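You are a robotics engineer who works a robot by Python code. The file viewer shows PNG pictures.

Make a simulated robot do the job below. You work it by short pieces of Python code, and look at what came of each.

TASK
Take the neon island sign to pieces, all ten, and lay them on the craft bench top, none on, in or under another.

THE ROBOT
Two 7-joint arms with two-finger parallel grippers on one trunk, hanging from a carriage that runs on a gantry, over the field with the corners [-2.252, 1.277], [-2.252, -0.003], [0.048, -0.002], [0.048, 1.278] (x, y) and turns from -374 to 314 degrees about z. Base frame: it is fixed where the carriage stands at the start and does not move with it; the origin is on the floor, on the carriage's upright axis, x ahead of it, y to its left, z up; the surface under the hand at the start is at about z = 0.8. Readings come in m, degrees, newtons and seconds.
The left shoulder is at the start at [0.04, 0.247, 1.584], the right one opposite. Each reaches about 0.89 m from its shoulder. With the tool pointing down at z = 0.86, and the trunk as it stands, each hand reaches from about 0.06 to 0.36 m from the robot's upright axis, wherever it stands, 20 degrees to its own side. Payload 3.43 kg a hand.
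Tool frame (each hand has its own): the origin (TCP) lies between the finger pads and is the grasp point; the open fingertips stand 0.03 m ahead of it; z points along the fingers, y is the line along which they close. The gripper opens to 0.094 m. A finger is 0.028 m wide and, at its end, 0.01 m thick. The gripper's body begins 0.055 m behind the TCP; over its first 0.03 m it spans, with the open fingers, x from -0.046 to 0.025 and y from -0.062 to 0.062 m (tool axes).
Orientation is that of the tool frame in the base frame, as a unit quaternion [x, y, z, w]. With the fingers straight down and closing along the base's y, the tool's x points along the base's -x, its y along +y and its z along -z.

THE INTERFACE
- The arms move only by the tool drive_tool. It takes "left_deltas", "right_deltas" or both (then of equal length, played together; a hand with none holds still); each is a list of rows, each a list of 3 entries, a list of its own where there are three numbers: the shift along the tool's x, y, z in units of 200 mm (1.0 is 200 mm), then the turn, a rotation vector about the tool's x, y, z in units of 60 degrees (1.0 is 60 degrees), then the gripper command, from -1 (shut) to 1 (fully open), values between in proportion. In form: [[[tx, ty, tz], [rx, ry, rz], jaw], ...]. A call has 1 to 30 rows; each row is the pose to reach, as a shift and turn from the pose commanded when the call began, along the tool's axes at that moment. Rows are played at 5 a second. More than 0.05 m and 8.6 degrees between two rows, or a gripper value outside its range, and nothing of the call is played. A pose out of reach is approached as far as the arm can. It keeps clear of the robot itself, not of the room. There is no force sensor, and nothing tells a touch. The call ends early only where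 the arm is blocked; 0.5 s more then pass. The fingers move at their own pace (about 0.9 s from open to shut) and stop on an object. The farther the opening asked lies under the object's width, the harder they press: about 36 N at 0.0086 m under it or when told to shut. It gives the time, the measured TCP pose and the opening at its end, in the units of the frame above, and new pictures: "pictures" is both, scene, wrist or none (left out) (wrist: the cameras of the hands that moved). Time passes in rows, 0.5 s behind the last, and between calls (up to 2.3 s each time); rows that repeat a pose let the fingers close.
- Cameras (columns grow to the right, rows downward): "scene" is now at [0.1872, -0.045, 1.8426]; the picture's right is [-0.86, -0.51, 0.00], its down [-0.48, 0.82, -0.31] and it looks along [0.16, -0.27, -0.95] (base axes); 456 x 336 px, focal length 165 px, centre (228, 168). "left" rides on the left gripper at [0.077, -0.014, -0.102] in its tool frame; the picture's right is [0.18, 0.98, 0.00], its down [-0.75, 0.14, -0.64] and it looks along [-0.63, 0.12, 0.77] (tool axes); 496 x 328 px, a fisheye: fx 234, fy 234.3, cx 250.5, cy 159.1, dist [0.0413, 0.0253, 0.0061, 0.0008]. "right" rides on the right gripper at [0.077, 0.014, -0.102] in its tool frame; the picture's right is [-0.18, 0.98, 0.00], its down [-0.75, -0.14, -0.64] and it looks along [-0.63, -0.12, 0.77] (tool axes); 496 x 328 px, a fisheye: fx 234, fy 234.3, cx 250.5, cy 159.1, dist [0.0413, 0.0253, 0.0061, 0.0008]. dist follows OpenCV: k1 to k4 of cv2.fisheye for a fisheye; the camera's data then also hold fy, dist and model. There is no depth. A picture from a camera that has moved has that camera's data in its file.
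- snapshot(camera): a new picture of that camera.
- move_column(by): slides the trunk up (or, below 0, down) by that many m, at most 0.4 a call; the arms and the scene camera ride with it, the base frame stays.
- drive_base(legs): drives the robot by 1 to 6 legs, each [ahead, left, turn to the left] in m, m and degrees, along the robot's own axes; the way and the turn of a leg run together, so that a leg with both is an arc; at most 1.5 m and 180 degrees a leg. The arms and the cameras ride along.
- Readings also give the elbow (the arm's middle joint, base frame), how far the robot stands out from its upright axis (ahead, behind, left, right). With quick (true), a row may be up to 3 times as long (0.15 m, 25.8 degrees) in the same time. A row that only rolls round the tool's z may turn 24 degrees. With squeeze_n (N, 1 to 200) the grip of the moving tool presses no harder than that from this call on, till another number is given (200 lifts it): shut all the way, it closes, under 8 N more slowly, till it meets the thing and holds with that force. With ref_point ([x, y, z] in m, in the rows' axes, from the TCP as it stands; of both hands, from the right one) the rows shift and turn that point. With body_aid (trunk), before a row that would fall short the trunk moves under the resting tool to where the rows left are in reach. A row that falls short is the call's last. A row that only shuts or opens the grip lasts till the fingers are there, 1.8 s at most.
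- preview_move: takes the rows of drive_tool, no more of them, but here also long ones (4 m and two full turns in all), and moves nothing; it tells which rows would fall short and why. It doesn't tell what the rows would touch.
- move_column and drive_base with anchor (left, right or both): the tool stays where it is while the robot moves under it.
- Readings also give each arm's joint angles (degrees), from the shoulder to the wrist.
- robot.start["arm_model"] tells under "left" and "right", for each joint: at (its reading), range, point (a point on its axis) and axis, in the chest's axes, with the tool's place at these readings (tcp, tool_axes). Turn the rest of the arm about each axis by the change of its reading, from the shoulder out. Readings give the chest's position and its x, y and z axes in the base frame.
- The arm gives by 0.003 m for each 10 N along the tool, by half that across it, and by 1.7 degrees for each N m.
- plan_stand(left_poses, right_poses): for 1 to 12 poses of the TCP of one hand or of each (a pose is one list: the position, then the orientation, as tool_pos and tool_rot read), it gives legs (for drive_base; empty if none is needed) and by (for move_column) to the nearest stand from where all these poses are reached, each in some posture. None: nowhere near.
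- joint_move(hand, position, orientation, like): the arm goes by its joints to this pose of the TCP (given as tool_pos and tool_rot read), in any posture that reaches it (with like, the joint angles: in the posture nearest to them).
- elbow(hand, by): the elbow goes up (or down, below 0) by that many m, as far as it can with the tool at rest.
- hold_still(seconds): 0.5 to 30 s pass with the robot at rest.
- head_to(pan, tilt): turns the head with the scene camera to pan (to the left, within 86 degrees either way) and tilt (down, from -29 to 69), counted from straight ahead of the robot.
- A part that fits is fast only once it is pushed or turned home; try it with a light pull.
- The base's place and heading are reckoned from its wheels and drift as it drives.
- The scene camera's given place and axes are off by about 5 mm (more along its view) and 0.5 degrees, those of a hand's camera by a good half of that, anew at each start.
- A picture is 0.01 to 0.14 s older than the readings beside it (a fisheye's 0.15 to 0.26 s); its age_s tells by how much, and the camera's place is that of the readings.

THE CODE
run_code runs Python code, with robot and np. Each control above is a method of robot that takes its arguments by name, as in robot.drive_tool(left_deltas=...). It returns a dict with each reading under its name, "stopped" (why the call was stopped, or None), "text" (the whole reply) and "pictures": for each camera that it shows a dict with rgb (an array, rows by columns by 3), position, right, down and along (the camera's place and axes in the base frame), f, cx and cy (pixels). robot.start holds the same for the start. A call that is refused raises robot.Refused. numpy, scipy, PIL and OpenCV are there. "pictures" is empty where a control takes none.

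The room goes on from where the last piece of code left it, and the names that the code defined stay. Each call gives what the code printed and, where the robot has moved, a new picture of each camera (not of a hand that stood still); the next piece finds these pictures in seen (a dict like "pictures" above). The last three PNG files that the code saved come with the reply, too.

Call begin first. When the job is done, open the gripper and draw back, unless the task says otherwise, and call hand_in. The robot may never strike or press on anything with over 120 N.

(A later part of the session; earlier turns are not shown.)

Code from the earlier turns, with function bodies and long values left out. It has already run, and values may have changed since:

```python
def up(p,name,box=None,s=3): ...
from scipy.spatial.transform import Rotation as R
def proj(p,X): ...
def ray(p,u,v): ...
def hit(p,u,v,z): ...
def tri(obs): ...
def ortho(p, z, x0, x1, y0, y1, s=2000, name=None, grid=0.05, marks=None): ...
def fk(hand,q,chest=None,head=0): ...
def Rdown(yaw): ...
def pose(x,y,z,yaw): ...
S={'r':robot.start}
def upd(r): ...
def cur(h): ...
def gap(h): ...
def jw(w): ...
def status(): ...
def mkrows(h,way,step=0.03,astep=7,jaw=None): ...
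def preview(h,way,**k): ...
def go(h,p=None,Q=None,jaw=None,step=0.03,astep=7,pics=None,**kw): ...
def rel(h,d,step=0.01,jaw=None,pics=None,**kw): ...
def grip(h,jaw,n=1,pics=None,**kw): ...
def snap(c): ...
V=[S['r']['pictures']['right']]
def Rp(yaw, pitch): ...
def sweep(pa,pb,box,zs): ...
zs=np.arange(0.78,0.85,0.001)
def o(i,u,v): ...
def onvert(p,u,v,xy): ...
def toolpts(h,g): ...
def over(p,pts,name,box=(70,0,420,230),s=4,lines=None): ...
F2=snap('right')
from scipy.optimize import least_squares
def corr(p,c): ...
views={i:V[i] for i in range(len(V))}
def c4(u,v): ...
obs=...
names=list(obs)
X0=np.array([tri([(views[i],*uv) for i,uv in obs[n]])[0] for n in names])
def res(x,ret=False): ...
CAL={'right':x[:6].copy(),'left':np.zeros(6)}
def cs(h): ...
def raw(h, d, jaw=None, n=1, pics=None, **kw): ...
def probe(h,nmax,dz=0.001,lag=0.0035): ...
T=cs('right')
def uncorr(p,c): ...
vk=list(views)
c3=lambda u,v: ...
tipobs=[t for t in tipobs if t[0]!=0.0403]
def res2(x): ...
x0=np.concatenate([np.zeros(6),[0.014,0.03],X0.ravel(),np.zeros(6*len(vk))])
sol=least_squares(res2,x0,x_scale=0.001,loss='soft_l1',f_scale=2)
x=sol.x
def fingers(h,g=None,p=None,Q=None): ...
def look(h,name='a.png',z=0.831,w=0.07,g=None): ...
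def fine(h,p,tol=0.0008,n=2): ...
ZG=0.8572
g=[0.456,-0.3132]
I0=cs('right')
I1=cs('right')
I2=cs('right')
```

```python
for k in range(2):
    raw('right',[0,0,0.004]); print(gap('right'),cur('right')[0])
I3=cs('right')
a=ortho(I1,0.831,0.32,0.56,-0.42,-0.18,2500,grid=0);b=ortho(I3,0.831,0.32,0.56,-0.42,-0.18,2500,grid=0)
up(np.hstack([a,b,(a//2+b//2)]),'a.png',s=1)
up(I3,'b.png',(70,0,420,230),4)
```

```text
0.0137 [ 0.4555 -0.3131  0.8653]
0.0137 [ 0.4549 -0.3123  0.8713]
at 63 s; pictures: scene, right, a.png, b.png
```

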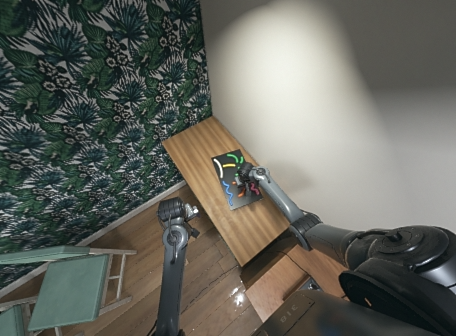

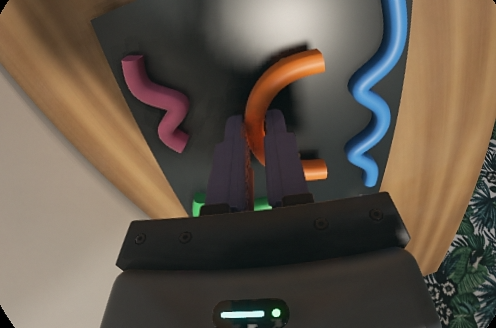

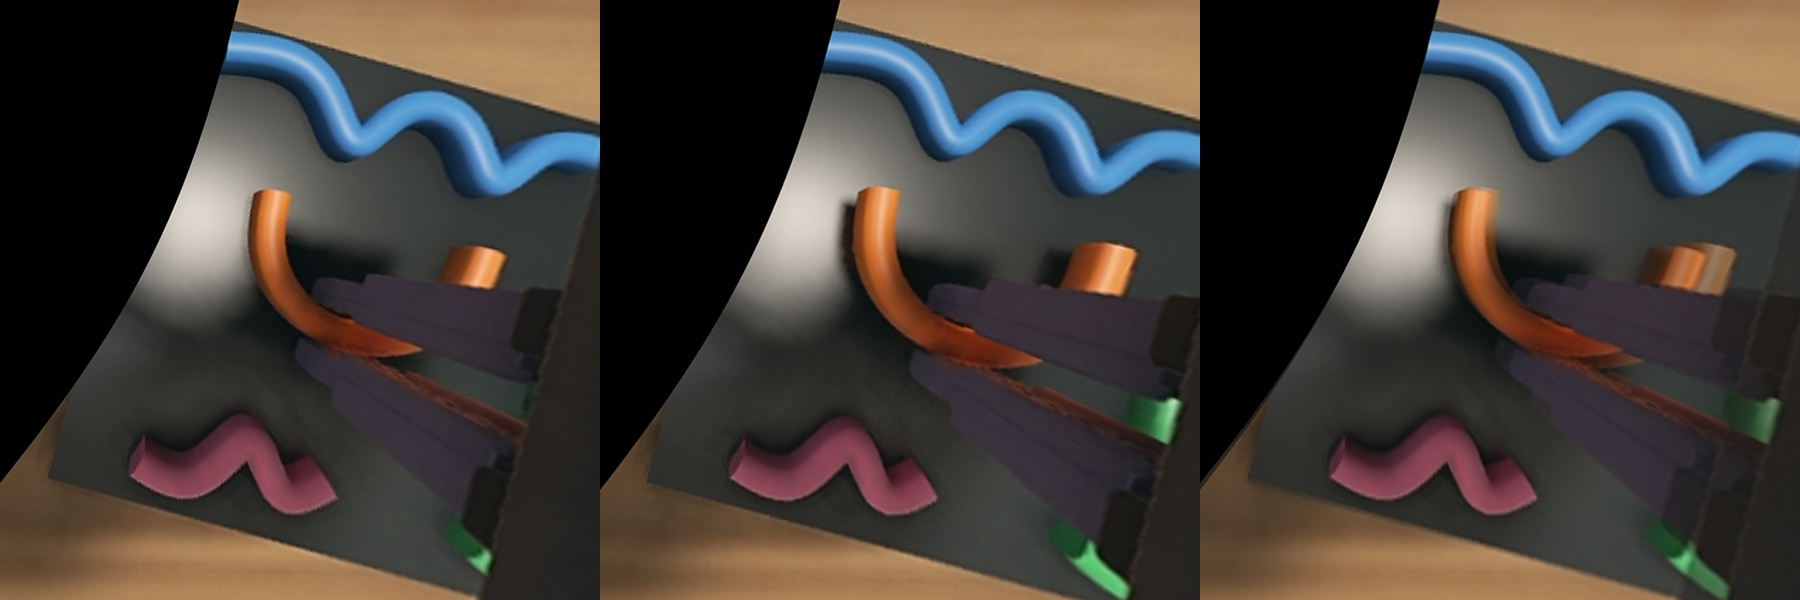

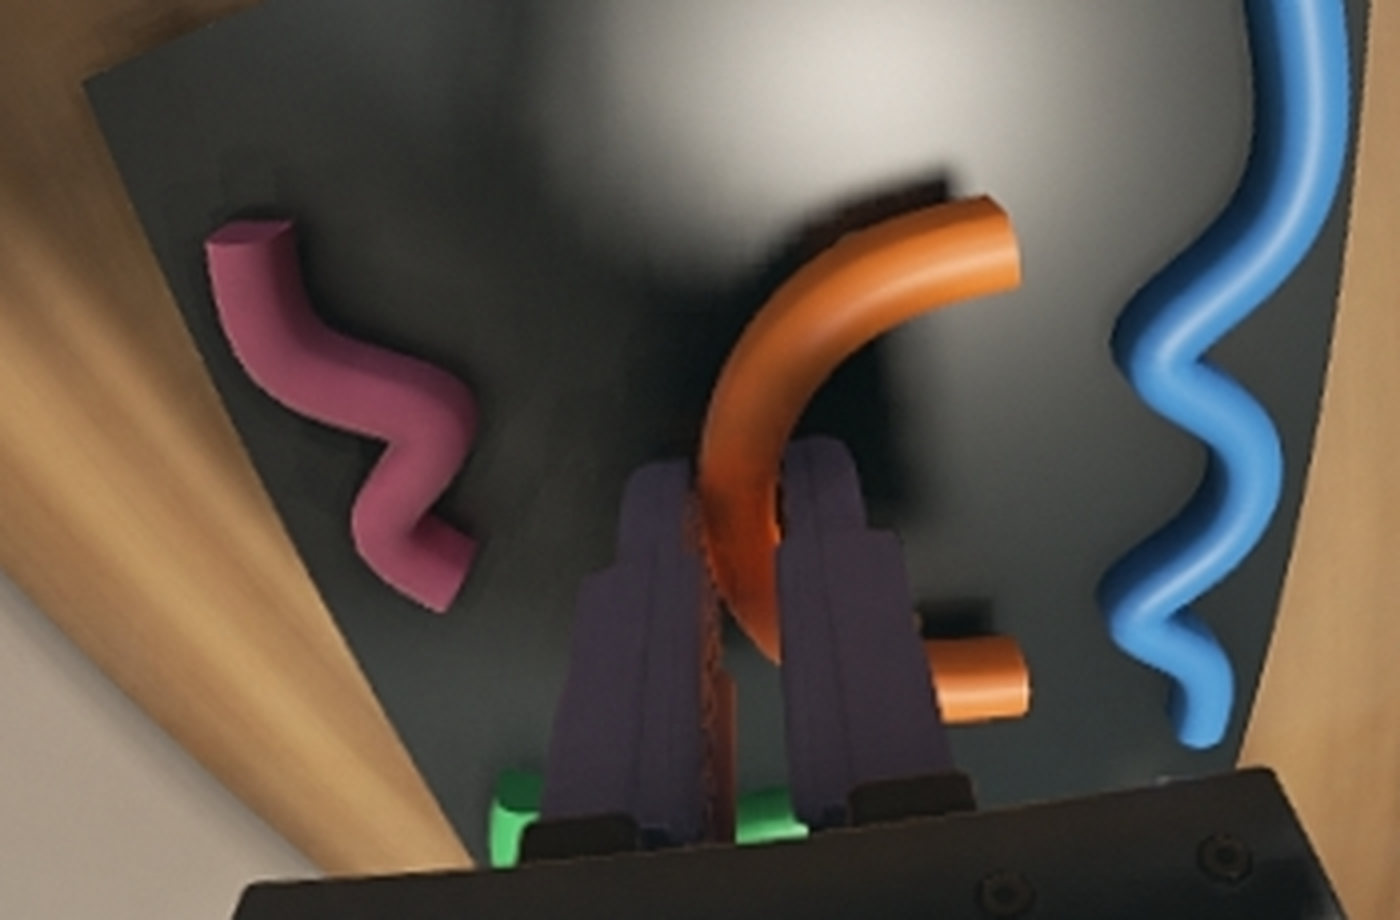

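```python
raw('right',[0,0,0.012],n=3); print(cur('right')[0],gap('right'))
raw('right',[0,0,0.03],n=3); print(cur('right')[0],gap('right'))
I4=cs('right'); up(I4,'a.png',(70,0,420,230),4)
print(preview('left',[([0.42,-0.03,0.95],Rp(-80,35))]))
status()
```

```text
[ 0.4557 -0.3125  0.882 ] 0.0137
[ 0.4561 -0.314   0.9121] 0.0137
every row is in reach
left [0.4197 0.0302 1.0494] ypr [ 0.1  0.  -0. ] gap 0.094 q [10.2, -1.2, -35.9, 97.8, 16.9, -107.5, 19.5] elb [0.1269, 0.22, 1.1634]
right [ 0.4561 -0.314   0.9121] ypr [-15.3  -0.3  -0.3] gap 0.0137 q [6.9, 4.9, 11.8, 77.8, -35.3, -84.3, 38.1] elb [0.1117, -0.2814, 1.1639]
base [-0.0022, 0.0048, 0.1] chest [0.0005, 0.001, 1.4935] out [0.506, 0.094, 0.314, 0.395] t 64.9
at 65 s; pictures: scene, right, a.png
```

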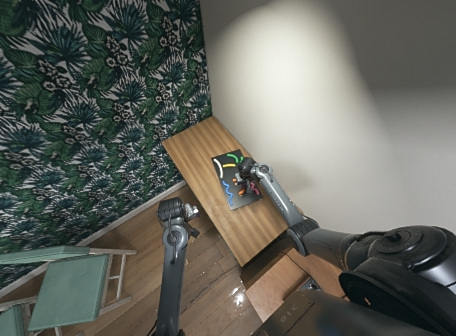

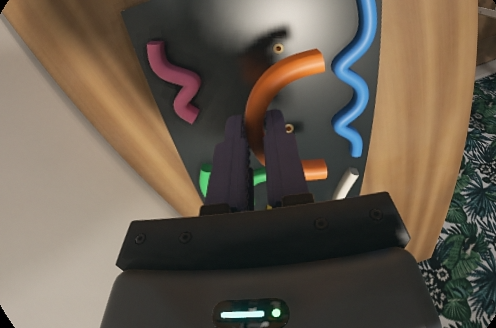

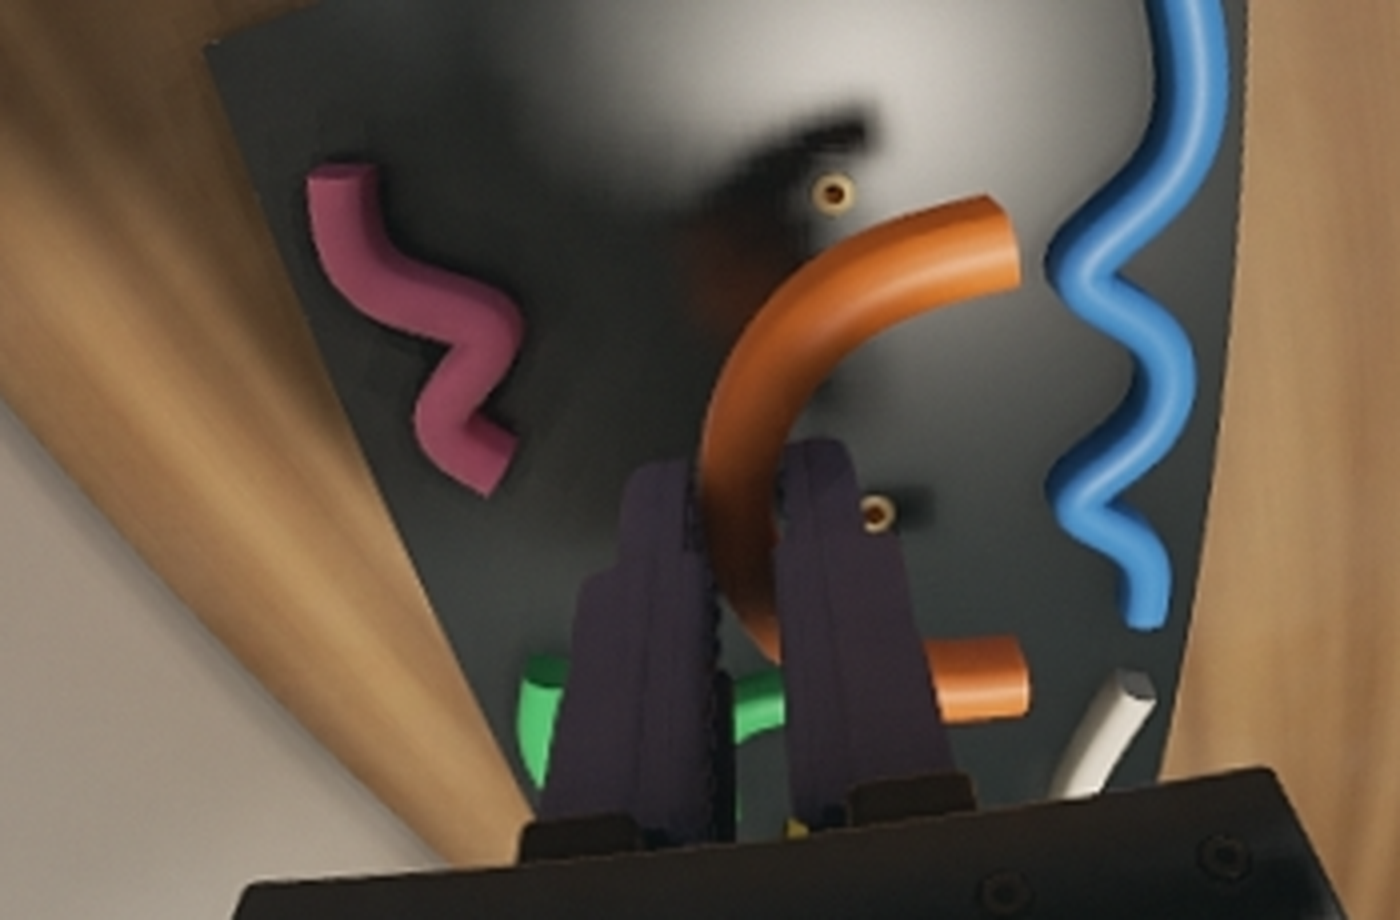

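```python
go('right',[0.44,-0.25,0.97],Rdown(-15.5))
print(preview('left',[([0.42,-0.07,0.93],Rp(-80,40))]))
go('left',[0.42,-0.07,0.93],Rp(-80,40))
L0=snap('left'); up(L0,'a.png',(100,50,400,230),4)
status()
```

```text
every row is in reach
left [ 0.4204 -0.0705  0.9307] ypr [-82.6  -6.5 -39.5] gap 0.094 q [8.4, -2.7, -20.5, 71.6, -51.0, -44.3, -11.6] elb [0.118, 0.2199, 1.1624]
right [ 0.4416 -0.2497  0.9709] ypr [-15.2   0.1   0.1] gap 0.0137 q [3.4, -3.4, 10.8, 92.5, -35.8, -96.7, 40.3] elb [0.0938, -0.2314, 1.1557]
base [-0.0022, 0.0048, 0.1] chest [0.0001, 0.0002, 1.4922] out [0.493, 0.094, 0.306, 0.335] t 70.1
at 70 s; pictures: scene, right, left, a.png
```

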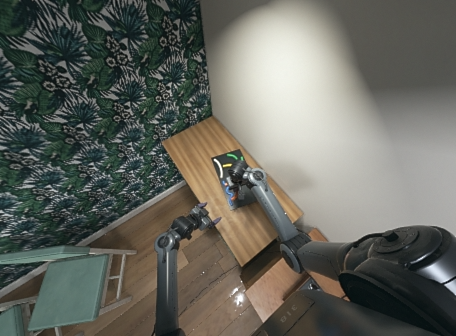

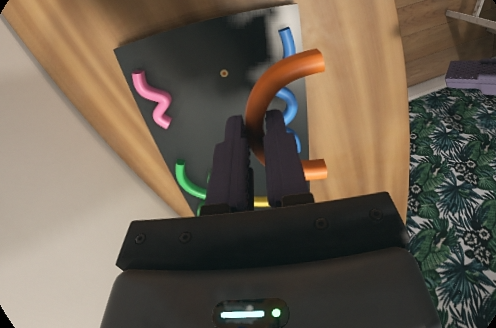

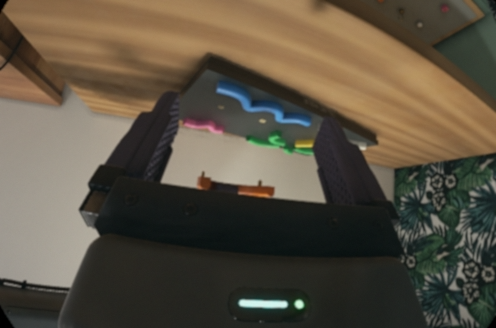

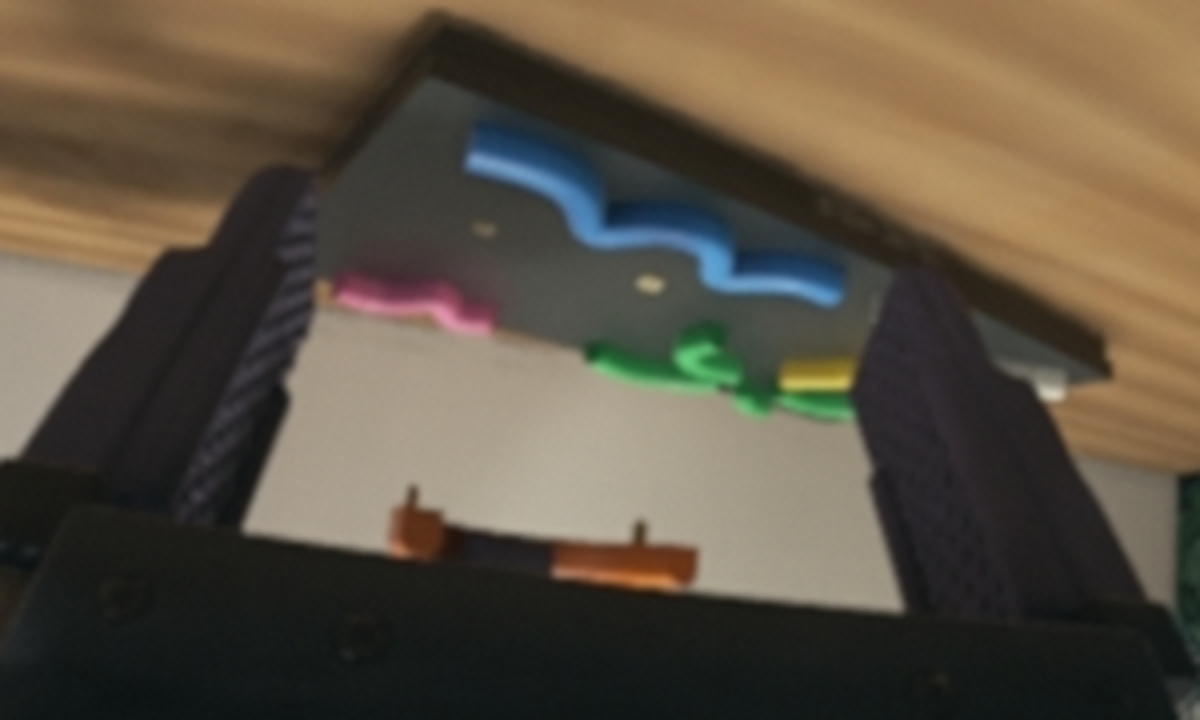

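```python
go('left',[0.40,0.18,1.0],Rdown(-20))
cv=lambda p:corr(p,CAL['right'])
Bt=np.array([0.3918,-0.1779,0.825]);At=np.array([0.3376,-0.3756,0.825])
print('plate bottom',onvert(cv(V[5]),70+1180/4,181/4,Bt[:2]),'refl',onvert(cv(V[5]),70+1156/4,118/4,Bt[:2]))
print('foot',tri([(cv(V[5]),70+1150/4,149/4),(cv(F2),170+1068/7,70+706/7),(cv(V[4]),70+1090/4,403/4)]))
print('footA',tri([(cv(V[5]),70+203/4,274/4),(cv(F2),170+27/7,70+634/7),(cv(V[4]),70+328/4,348/4)]))
print('bench corner',tri([(cv(F2),27,47),(cv(V[8]),70+45/4,803/4)]))
print(sweep(cv(V[2]),cv(V[3]),(0.44,0.52,-0.17,-0.10),zs))
print(sweep(cv(V[8]),cv(V[6]),(0.36,0.50,-0.48,-0.43),zs))
print(sweep(cv(V[7]),cv(V[3]),(0.46,0.52,-0.17,-0.10),zs))
for zz in (0.80,0.805,0.81):
    print(zz,'front edge',[hit(cv(v),u,w,zz)[:2].round(4) for v,u,w in [(V[7],70+1399/4,452/4),(V[7],70+640/4,779/4),(V[3],70+1348/4,50/4),(V[3],70+1290/4,520/4)]])
    print(zz,'back edge',[hit(cv(v),u,w,zz)[:2].round(4) for v,u,w in [(V[6],70+100/4,480/4),(V[1],70+200/4,270/4),(V[8],70+200/4,832/4),(V[2],100+100/4,430/4)]])
status()
```

```text
plate bottom [ 0.39186808 -0.17808485  0.81447778] refl [ 0.3915927  -0.17734503  0.79677834]
foot (array([ 0.39650099, -0.17905146,  0.80165207]), [array([1.1, 0.5]), array([ 0.6, -0.2]), array([-1.6, -0.1])])
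footA (array([ 0.34095894, -0.37416638,  0.80446303]), [array([ 2.5, -0.6]), array([0.7, 0.2]), array([-3. , -0.8])])
bench corner (array([ 0.13941383, -0.50892799,  0.79903121]), [array([ 0.3, -0.2]), array([0. , 0.3])])
(np.float64(0.805), np.float32(0.9305162))
(np.float64(0.802), np.float32(0.104368016))
(np.float64(0.783), np.float32(0.52232563))
0.8 front edge [array([ 0.2467, -0.0615]), array([ 0.5252, -0.0626]), array([ 0.4493, -0.0639]), array([ 0.6129, -0.0623])]
0.8 back edge [array([ 0.4045, -0.5109]), array([ 0.3828, -0.5079]), array([ 0.2202, -0.5062]), array([ 0.5119, -0.5094])]
0.805 front edge [array([ 0.2494, -0.066 ]), array([ 0.5217, -0.0671]), array([ 0.4486, -0.0672]), array([ 0.6092, -0.0656])]
0.805 back edge [array([ 0.4026, -0.5062]), array([ 0.382 , -0.5047]), array([ 0.2241, -0.4989]), array([ 0.5101, -0.5058])]
0.81 front edge [array([ 0.2522, -0.0706]), array([ 0.5183, -0.0716]), array([ 0.448 , -0.0705]), array([ 0.6054, -0.069 ])]
0.81 back edge [array([ 0.4008, -0.5015]), array([ 0.3811, -0.5014]), array([ 0.228 , -0.4916]), array([ 0.5083, -0.5023])]
left [0.3993 0.1787 1.0009] ypr [-20.1   0.3  -0.3] gap 0.094 q [68.8, 36.8, -104.1, 99.4, -65.7, -20.5, 130.1] elb [0.3069, 0.4278, 1.3843]
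right [ 0.4415 -0.2499  0.9705] ypr [-15.2   0.1   0.1] gap 0.0137 q [3.4, -3.2, 10.6, 92.2, -35.7, -96.3, 40.4] elb [0.093, -0.2335, 1.1598]
base [-0.0022, 0.0048, 0.1] chest [0.0007, 0.0006, 1.4945] out [0.493, 0.094, 0.5, 0.336] t 75.1
at 75 s; pictures: scene, left
```

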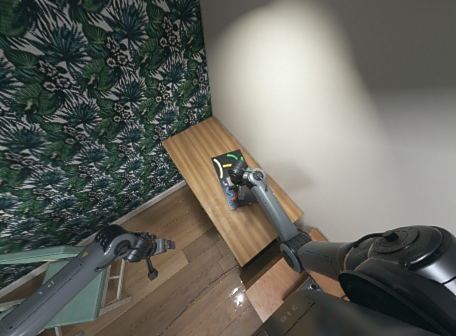

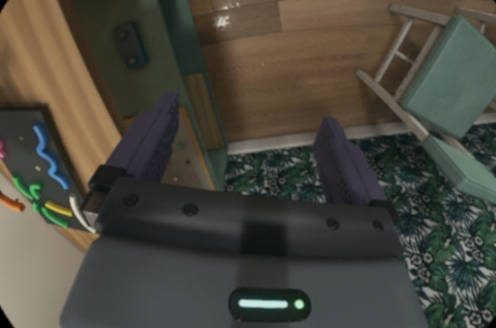

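```python
def Rr(yaw,roll): # roll>0: the hand's +y side goes up
    return R.from_euler('z',yaw,degrees=True)*R.from_euler('x',roll,degrees=True)*R.from_quat([0,1,0,0])
def guard():
    r=S['r']; e=r['right_elbow']
    if e[1]<-0.39: raise RuntimeError('right elbow near wall %s'%e)
def gos(h,p,Q=None,seg=0.07,aseg=21,**k):
    p0,Q0=cur(h); p=np.array(p,float); Q=Q0 if Q is None else Q; rv=(Q0.inv()*Q).as_rotvec()
    n=int(max(1,np.ceil(np.linalg.norm(p-p0)/seg),np.ceil(np.degrees(np.linalg.norm(rv))/aseg)))
    for i in range(1,n+1):
        r=go(h,p0+(p-p0)*i/n,Q0*R.from_rotvec(rv*i/n),**k); guard()
        if r['stopped'] or 'out of reach' in r['text']: raise RuntimeError(r['text'])
    return r
print(preview('right',[([0.25,-0.32,0.91],Rr(0,0)),([0.25,-0.32,0.835],Rr(0,10))]))
gos('right',[0.25,-0.32,0.91],Rr(0,0))
gos('right',[0.25,-0.32,0.86],Rr(0,10))
go('right',[0.25,-0.32,0.843],step=0.008)
J0=cs('right')
print(probe('right',14,lag=0.003))
J1=cs('right');status()
up(np.vstack([J0['rgb'][:220],J1['rgb'][:220]]),'a.png',s=2.5)
```

```text
every row is in reach
[(0.8408, 0.8419), (0.8398, 0.8402), (0.8388, 0.8397), (0.8378, 0.8385), (0.8368, 0.8378), (0.8358, 0.8367), (0.8348, 0.8352), (0.8338, 0.8349), (0.8328, 0.8357), (0.8318, 0.8355)]
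left [0.3994 0.1784 1.0009] ypr [-20.3   0.3  -0.3] gap 0.094 q [68.9, 36.8, -104.0, 99.5, -65.7, -20.5, 130.1] elb [0.3078, 0.4251, 1.3829]
right [ 0.2499 -0.3207  0.8355] ypr [ 0.3  0.1 10.3] gap 0.0137 q [-18.3, -0.8, 28.0, 88.2, -52.4, -68.5, 22.0] elb [-0.0394, -0.2561, 1.1643]
base [-0.0022, 0.0048, 0.1] chest [-0.0002, 0.0004, 1.4939] out [0.489, 0.119, 0.5, 0.439] t 85.6
at 86 s; pictures: scene, right, a.png
```

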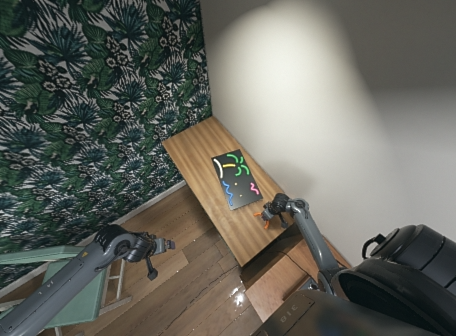

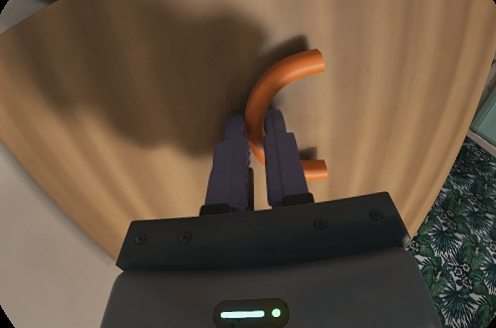

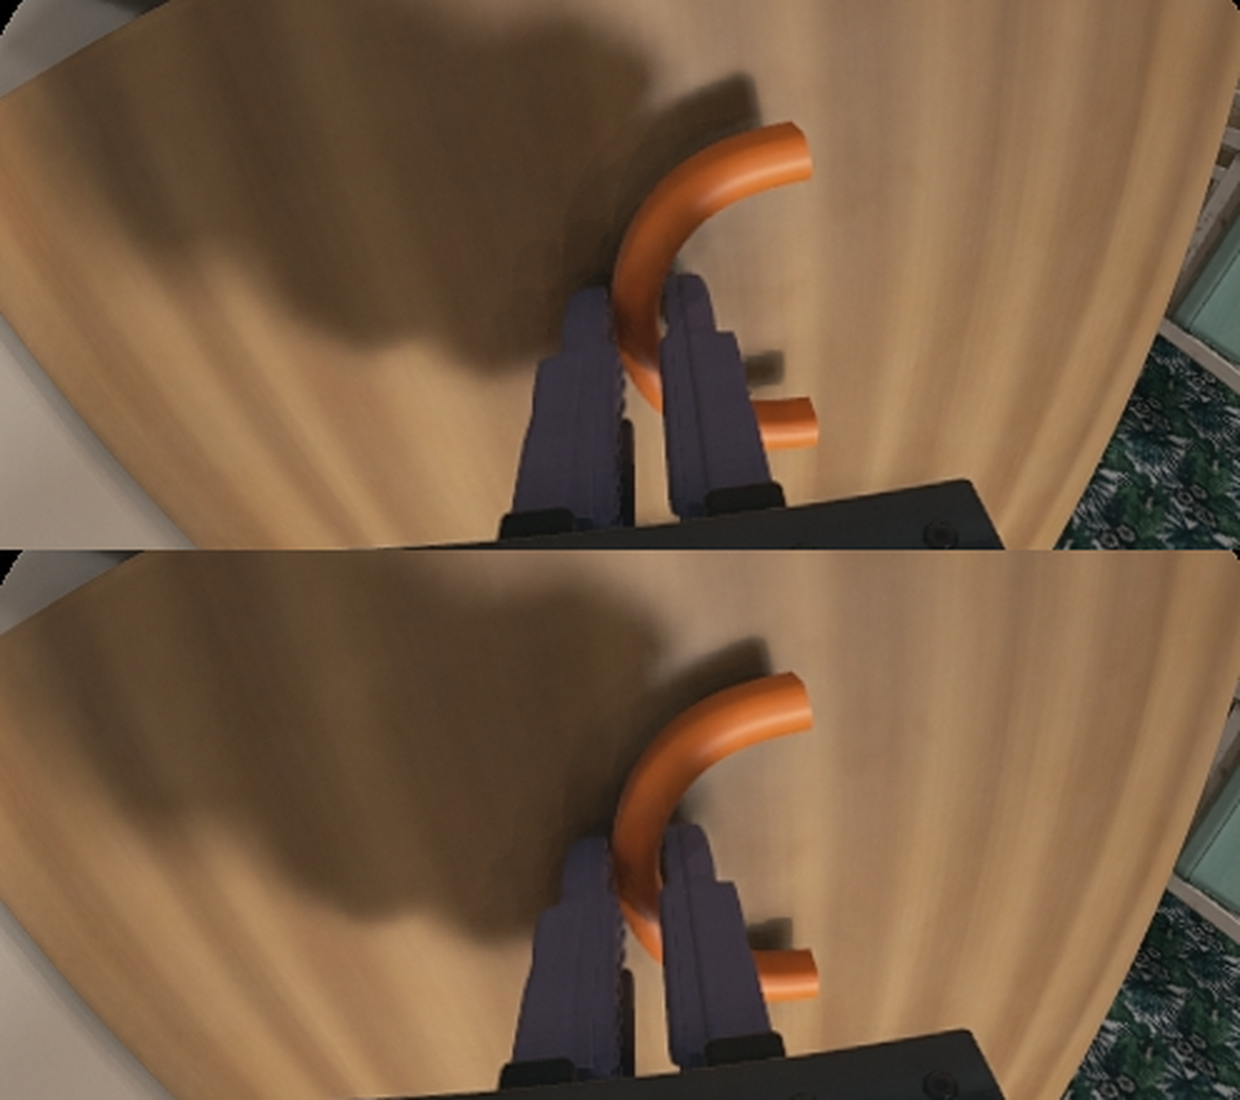

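```python
raw('right',[0,0,0.005])
grip('right',jw(0.02));grip('right',jw(0.028)); print(gap('right'))
raw('right',[0,0,0.03],n=4)
gos('right',[0.28,-0.32,0.92],Rr(0,0),jaw=jw(0.055))
im=cs('right'); ortho(im,0.812,0.14,0.44,-0.47,-0.17,3000,'a.png',0.02)
gos('right',[0.412,-0.364,0.885],Rdown(-15.5))
im=look('right','b.png');status()
```

```text
0.0275
left [0.3991 0.1788 1.001 ] ypr [-20.3   0.3  -0.3] gap 0.094 q [68.9, 36.8, -104.0, 99.5, -65.7, -20.5, 130.1] elb [0.3093, 0.4239, 1.3809]
right [ 0.4108 -0.3635  0.8839] ypr [-15.5   0.1  -0.1] gap 0.0545 q [1.9, 7.5, 17.4, 77.6, -38.7, -79.6, 36.0] elb [0.0813, -0.2984, 1.1587]
base [-0.0022, 0.0048, 0.1] chest [-0.0004, 0.0006, 1.4938] out [0.489, 0.094, 0.5, 0.442] t 93.0
at 93 s; pictures: scene, right, a.png, b.png
```

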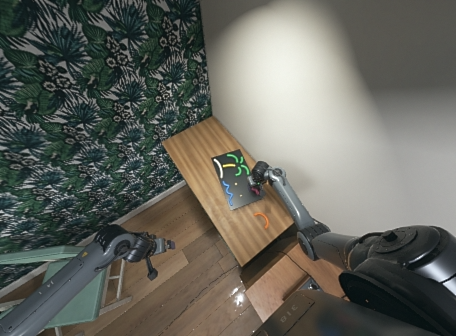

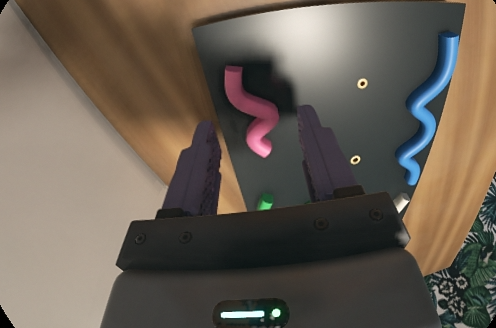

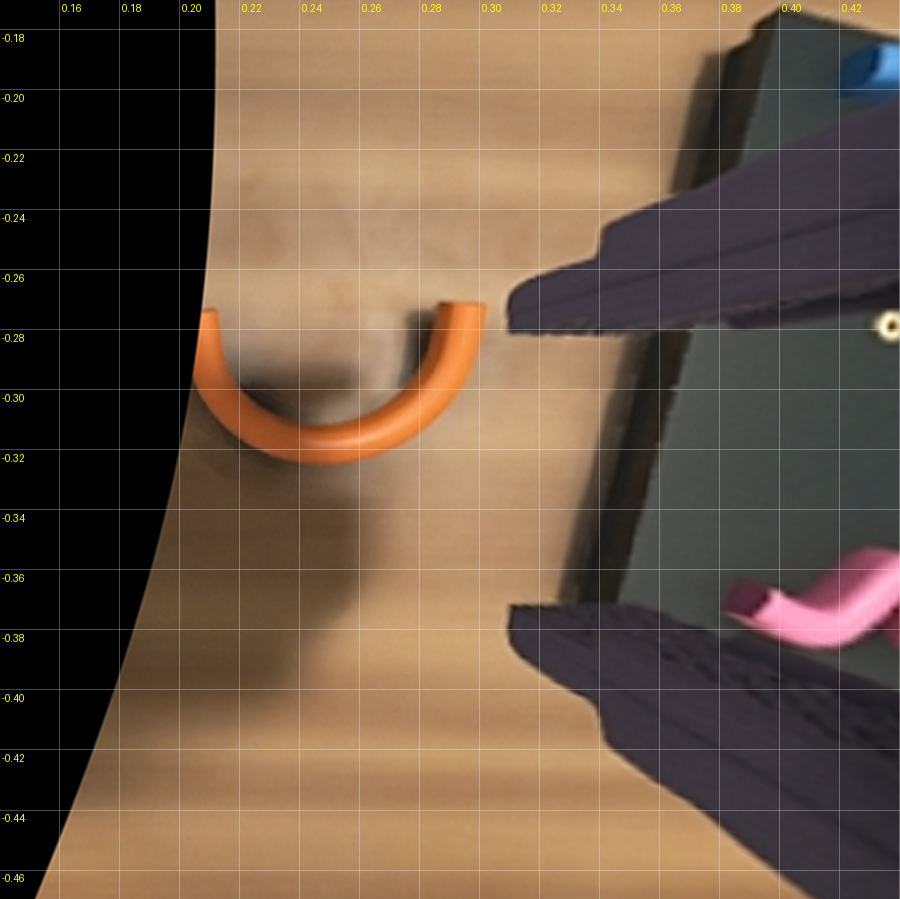

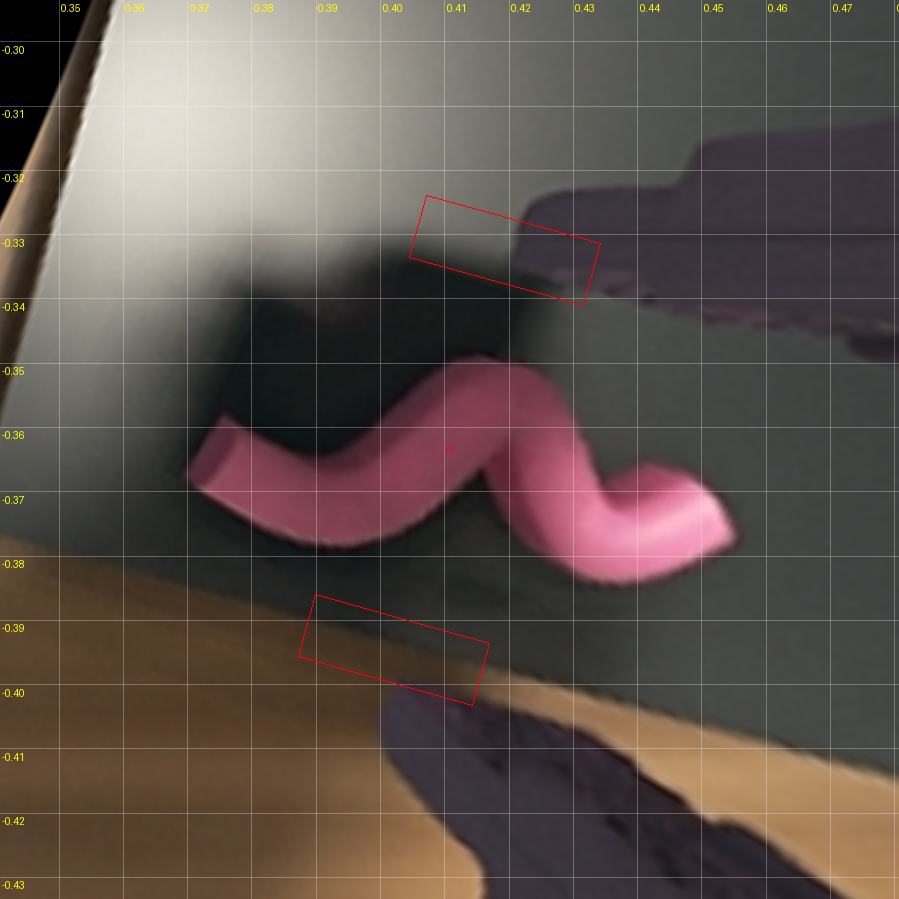

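```python
ZG=0.8575
def descend(xy,yaw,op,h='right'):
    xy=list(xy)
    gos(h,xy+[0.876],Rdown(yaw),jaw=jw(op)); fine(h,xy+[0.876],n=1)
    go(h,xy+[ZG+0.0015],Rdown(yaw),step=0.008); print('at',fine(h,xy+[ZG]),gap(h))
    return cs(h)
def pull(h='right',sq=20):
    grip(h,-1,squeeze_n=sq); z0=cur(h)[0][2]; g0=gap(h); print('grip',g0,cur(h)[0])
    a=cs(h)
    for k in range(1,5):
        raw(h,[0,0,0.004],n=2); print('  lift',4*k,round((cur(h)[0][2]-z0)*1000,1),gap(h))
        if 0.004*k-(cur(h)[0][2]-z0)>0.007: print('  held back'); break
    b=cs(h); return a,b
def trio(ims,name='a.png'): up(np.vstack([i['rgb'][:220] for i in ims]),name,s=2)
i0=descend([0.416,-0.365],-9,0.046)
i1,i2=pull()
trio([i0,i1,i2])
```

```text
at [-0.0004 -0.0018  0.0002] 0.0458
grip 0.0276 [ 0.4178 -0.3633  0.856 ]
  lift 4 2.6 0.0275
  lift 8 6.5 0.0275
  lift 12 11.2 0.0275
  lift 16 15.6 0.0275
at 101 s; pictures: scene, right, a.png
```

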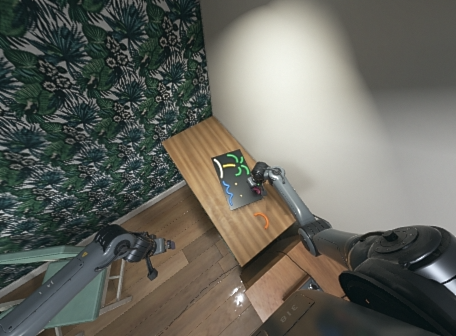

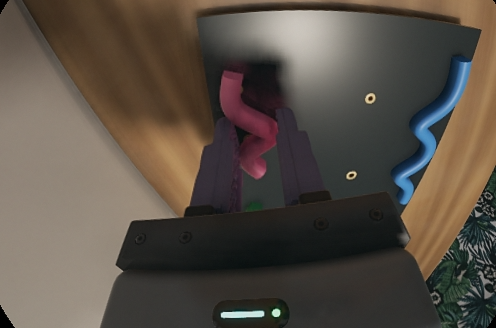

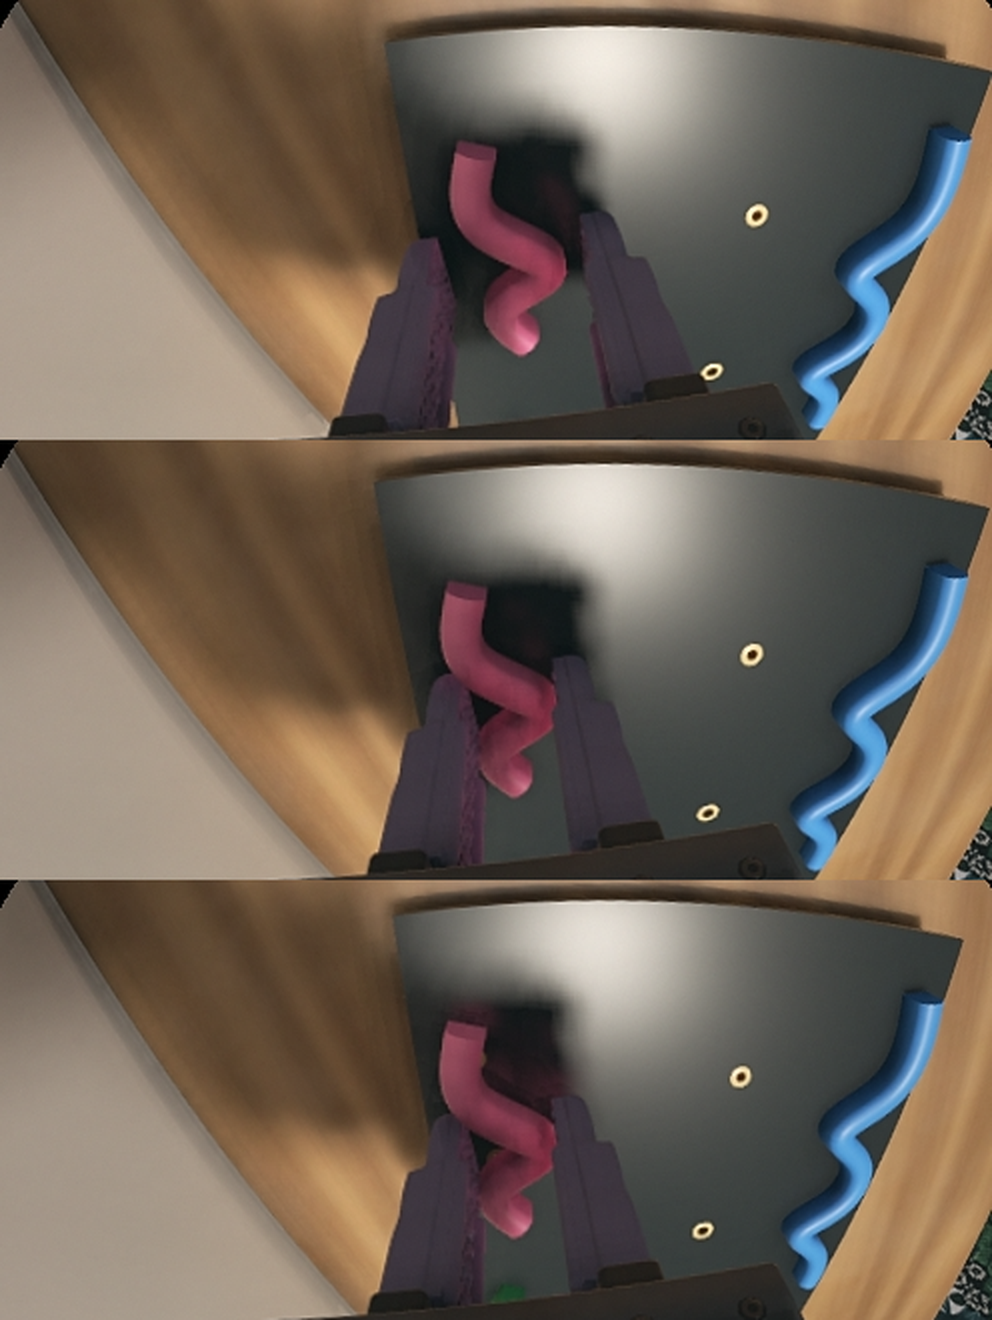

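```python
GP=cur('right')
raw('right',[0,0,0.035],n=4)
gos('right',[0.40,-0.315,0.91],Rdown(-9))
im=cs('right'); ortho(im,0.825,0.32,0.52,-0.44,-0.24,4500,'a.png',0.01,marks=[GP[0]]);print(GP[0],gap('right'))
print(preview('right',[([0.25,-0.39,0.90],Rr(0,0)),([0.25,-0.39,0.835],Rr(0,-12))]))
```

```text
[ 0.4165 -0.368   0.8716] 0.0275
every row is in reach
at 103 s; pictures: scene, right, a.png
```

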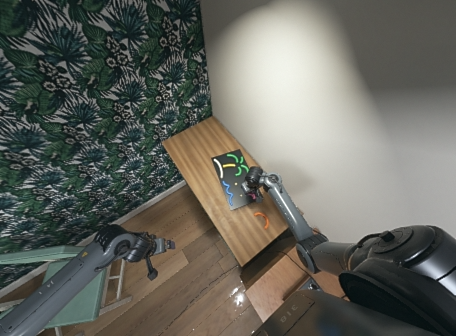

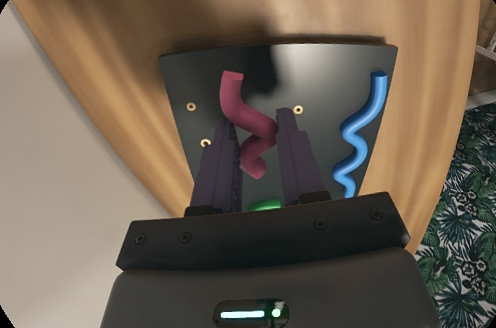

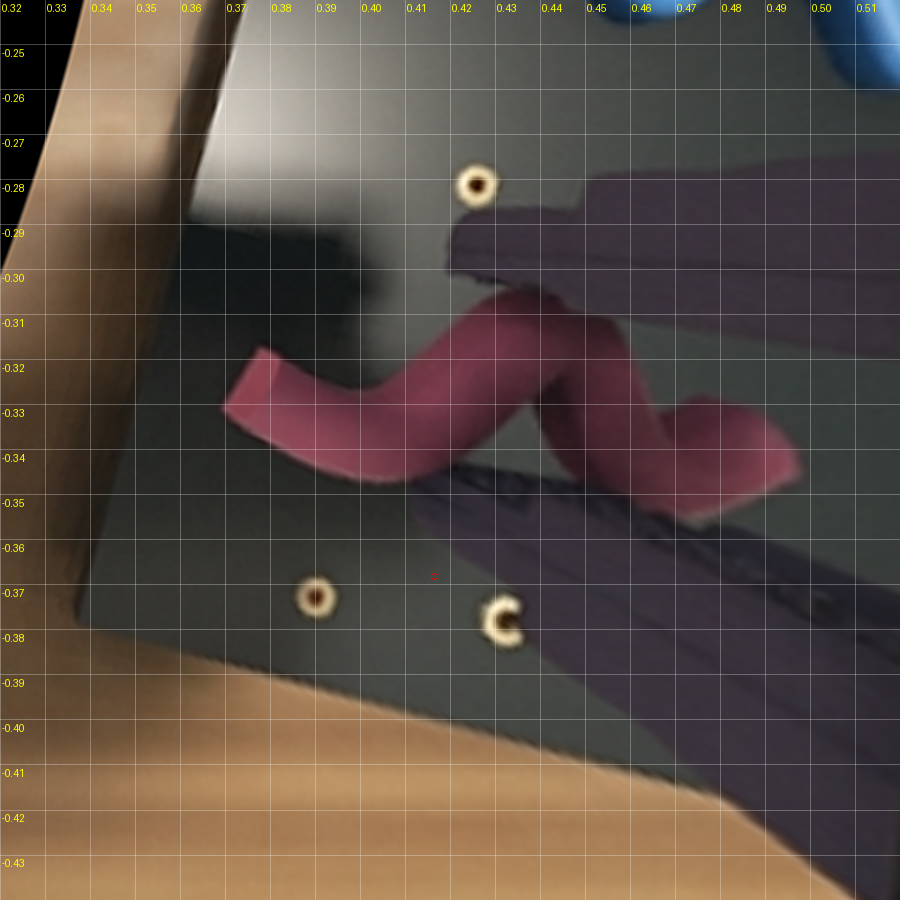

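```python
ZB=0.8025
def lay(xy,yaw,yp,h='right',zc=0.90,rollmax=15,wider=0.012):
    g=gap(h); roll=float(np.clip(np.sign(yp)*np.degrees(np.arctan(0.009/(abs(yp)+g/2+0.01))),-rollmax,rollmax)); a=np.radians(abs(roll))
    zt=ZB+max(0.039*np.cos(a)-abs(yp)*np.sin(a),0.03*np.cos(a)+(g/2+0.01)*np.sin(a)); xy=list(xy)
    print('roll',round(roll,1),'expect',round(zt,4))
    gos(h,xy+[zc],Rr(yaw,0))
    gos(h,xy+[zt+0.02],Rr(yaw,roll))
    go(h,xy+[zt+0.005],Rr(yaw,roll),step=0.008)
    pr=probe(h,9,lag=0.0022); print(pr)
    a0=cs(h)
    raw(h,[0,0,max(0,pr[-1][1]-pr[-1][0])+0.001])
    grip(h,jw(g+0.006)); grip(h,jw(g+wider)); grip(h,jw(g+wider+0.008))
    a1=cs(h)
    raw(h,[0,0,0.03],n=4); a2=cs(h)
    gos(h,xy+[zc],Rr(yaw,0))
    return a0,a1,a2
trio(lay([0.25,-0.39],0,-0.010)); status()
```

```text
roll -14.9 expect 0.8376
[(0.841, 0.8406), (0.84, 0.8393), (0.839, 0.8379), (0.838, 0.8386), (0.837, 0.8387), (0.836, 0.8357), (0.835, 0.8354), (0.834, 0.8354), (0.833, 0.8354)]
left [0.3996 0.1805 1.0011] ypr [-20.3   0.3  -0.3] gap 0.094 q [68.9, 36.8, -104.0, 99.6, -65.8, -20.5, 130.1] elb [0.3112, 0.4251, 1.383]
right [ 0.2498 -0.3898  0.8995] ypr [ 0.   0.  -0.2] gap 0.047 q [-18.9, -1.7, 35.4, 100.7, -57.4, -79.0, 22.6] elb [-0.0461, -0.2533, 1.163]
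base [-0.0022, 0.0048, 0.1] chest [-0.0009, 0.0004, 1.4936] out [0.489, 0.121, 0.5, 0.471] t 117.7
at 118 s; pictures: scene, right, a.png
```

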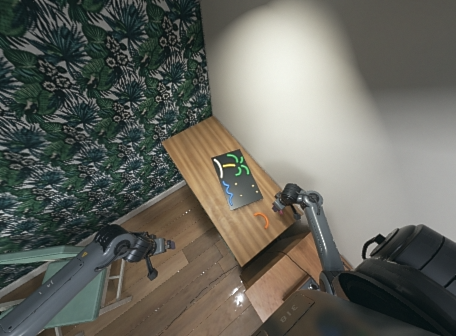

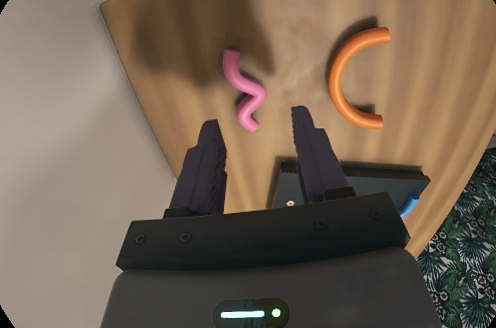

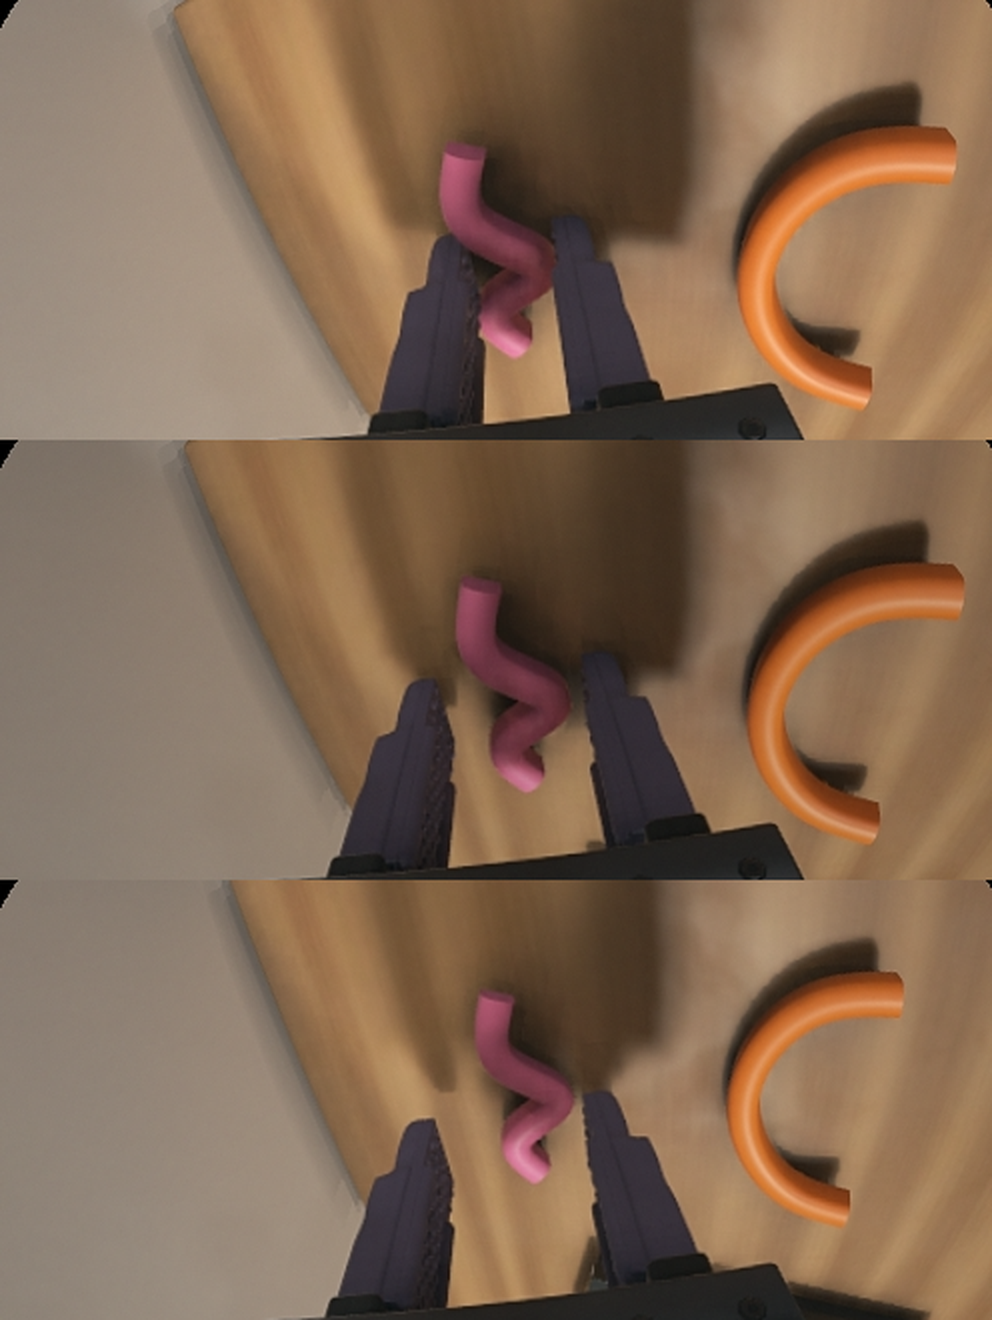

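```python
gos('right',[0.487,-0.228,0.90],Rdown(-15.5),jaw=jw(0.055))
gos('right',[0.487,-0.228,0.885],Rdown(-15.5))
im=look('right','a.png',w=0.09);status()
```

```text
left [0.3997 0.1804 1.0012] ypr [-20.3   0.3  -0.3] gap 0.094 q [68.9, 36.8, -104.0, 99.6, -65.8, -20.5, 130.1] elb [0.3112, 0.4251, 1.383]
right [ 0.4891 -0.2286  0.8851] ypr [-15.4  -0.1   0.1] gap 0.0549 q [13.0, 3.9, -3.2, 66.9, -24.2, -78.6, 41.4] elb [0.1498, -0.2674, 1.1712]
base [-0.0022, 0.0048, 0.1] chest [-0.0008, 0.0003, 1.4936] out [0.54, 0.094, 0.5, 0.32] t 122.9
at 123 s; pictures: scene, right, a.png
```

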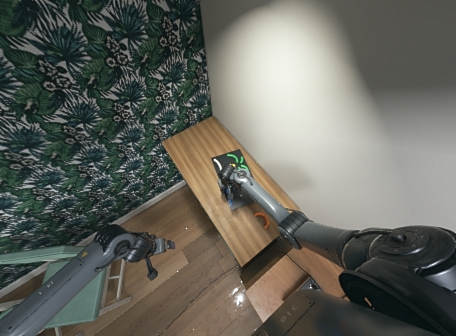

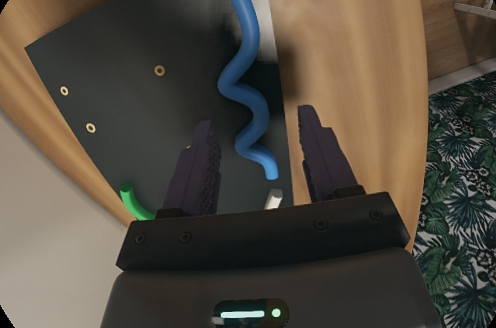

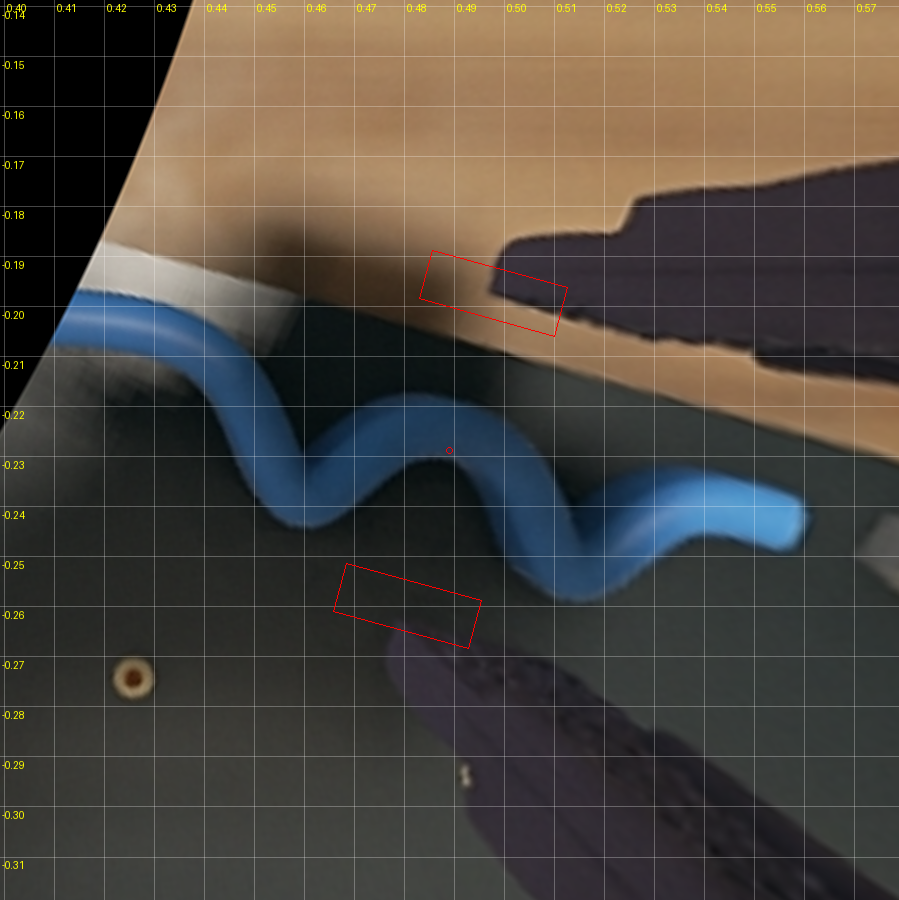

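```python
i0=descend([0.4897,-0.228],-15.5,0.042)
i1,i2=pull()
trio([i0,i1,i2])
```

```text
at [ 0.0002  0.0008 -0.0003] 0.0422
grip 0.0193 [ 0.4896 -0.2294  0.8571]
  lift 4 3.9 0.0192
  lift 8 9.0 0.0192
  lift 12 12.2 0.0192
  lift 16 16.3 0.0192
at 131 s; pictures: scene, right, a.png
```

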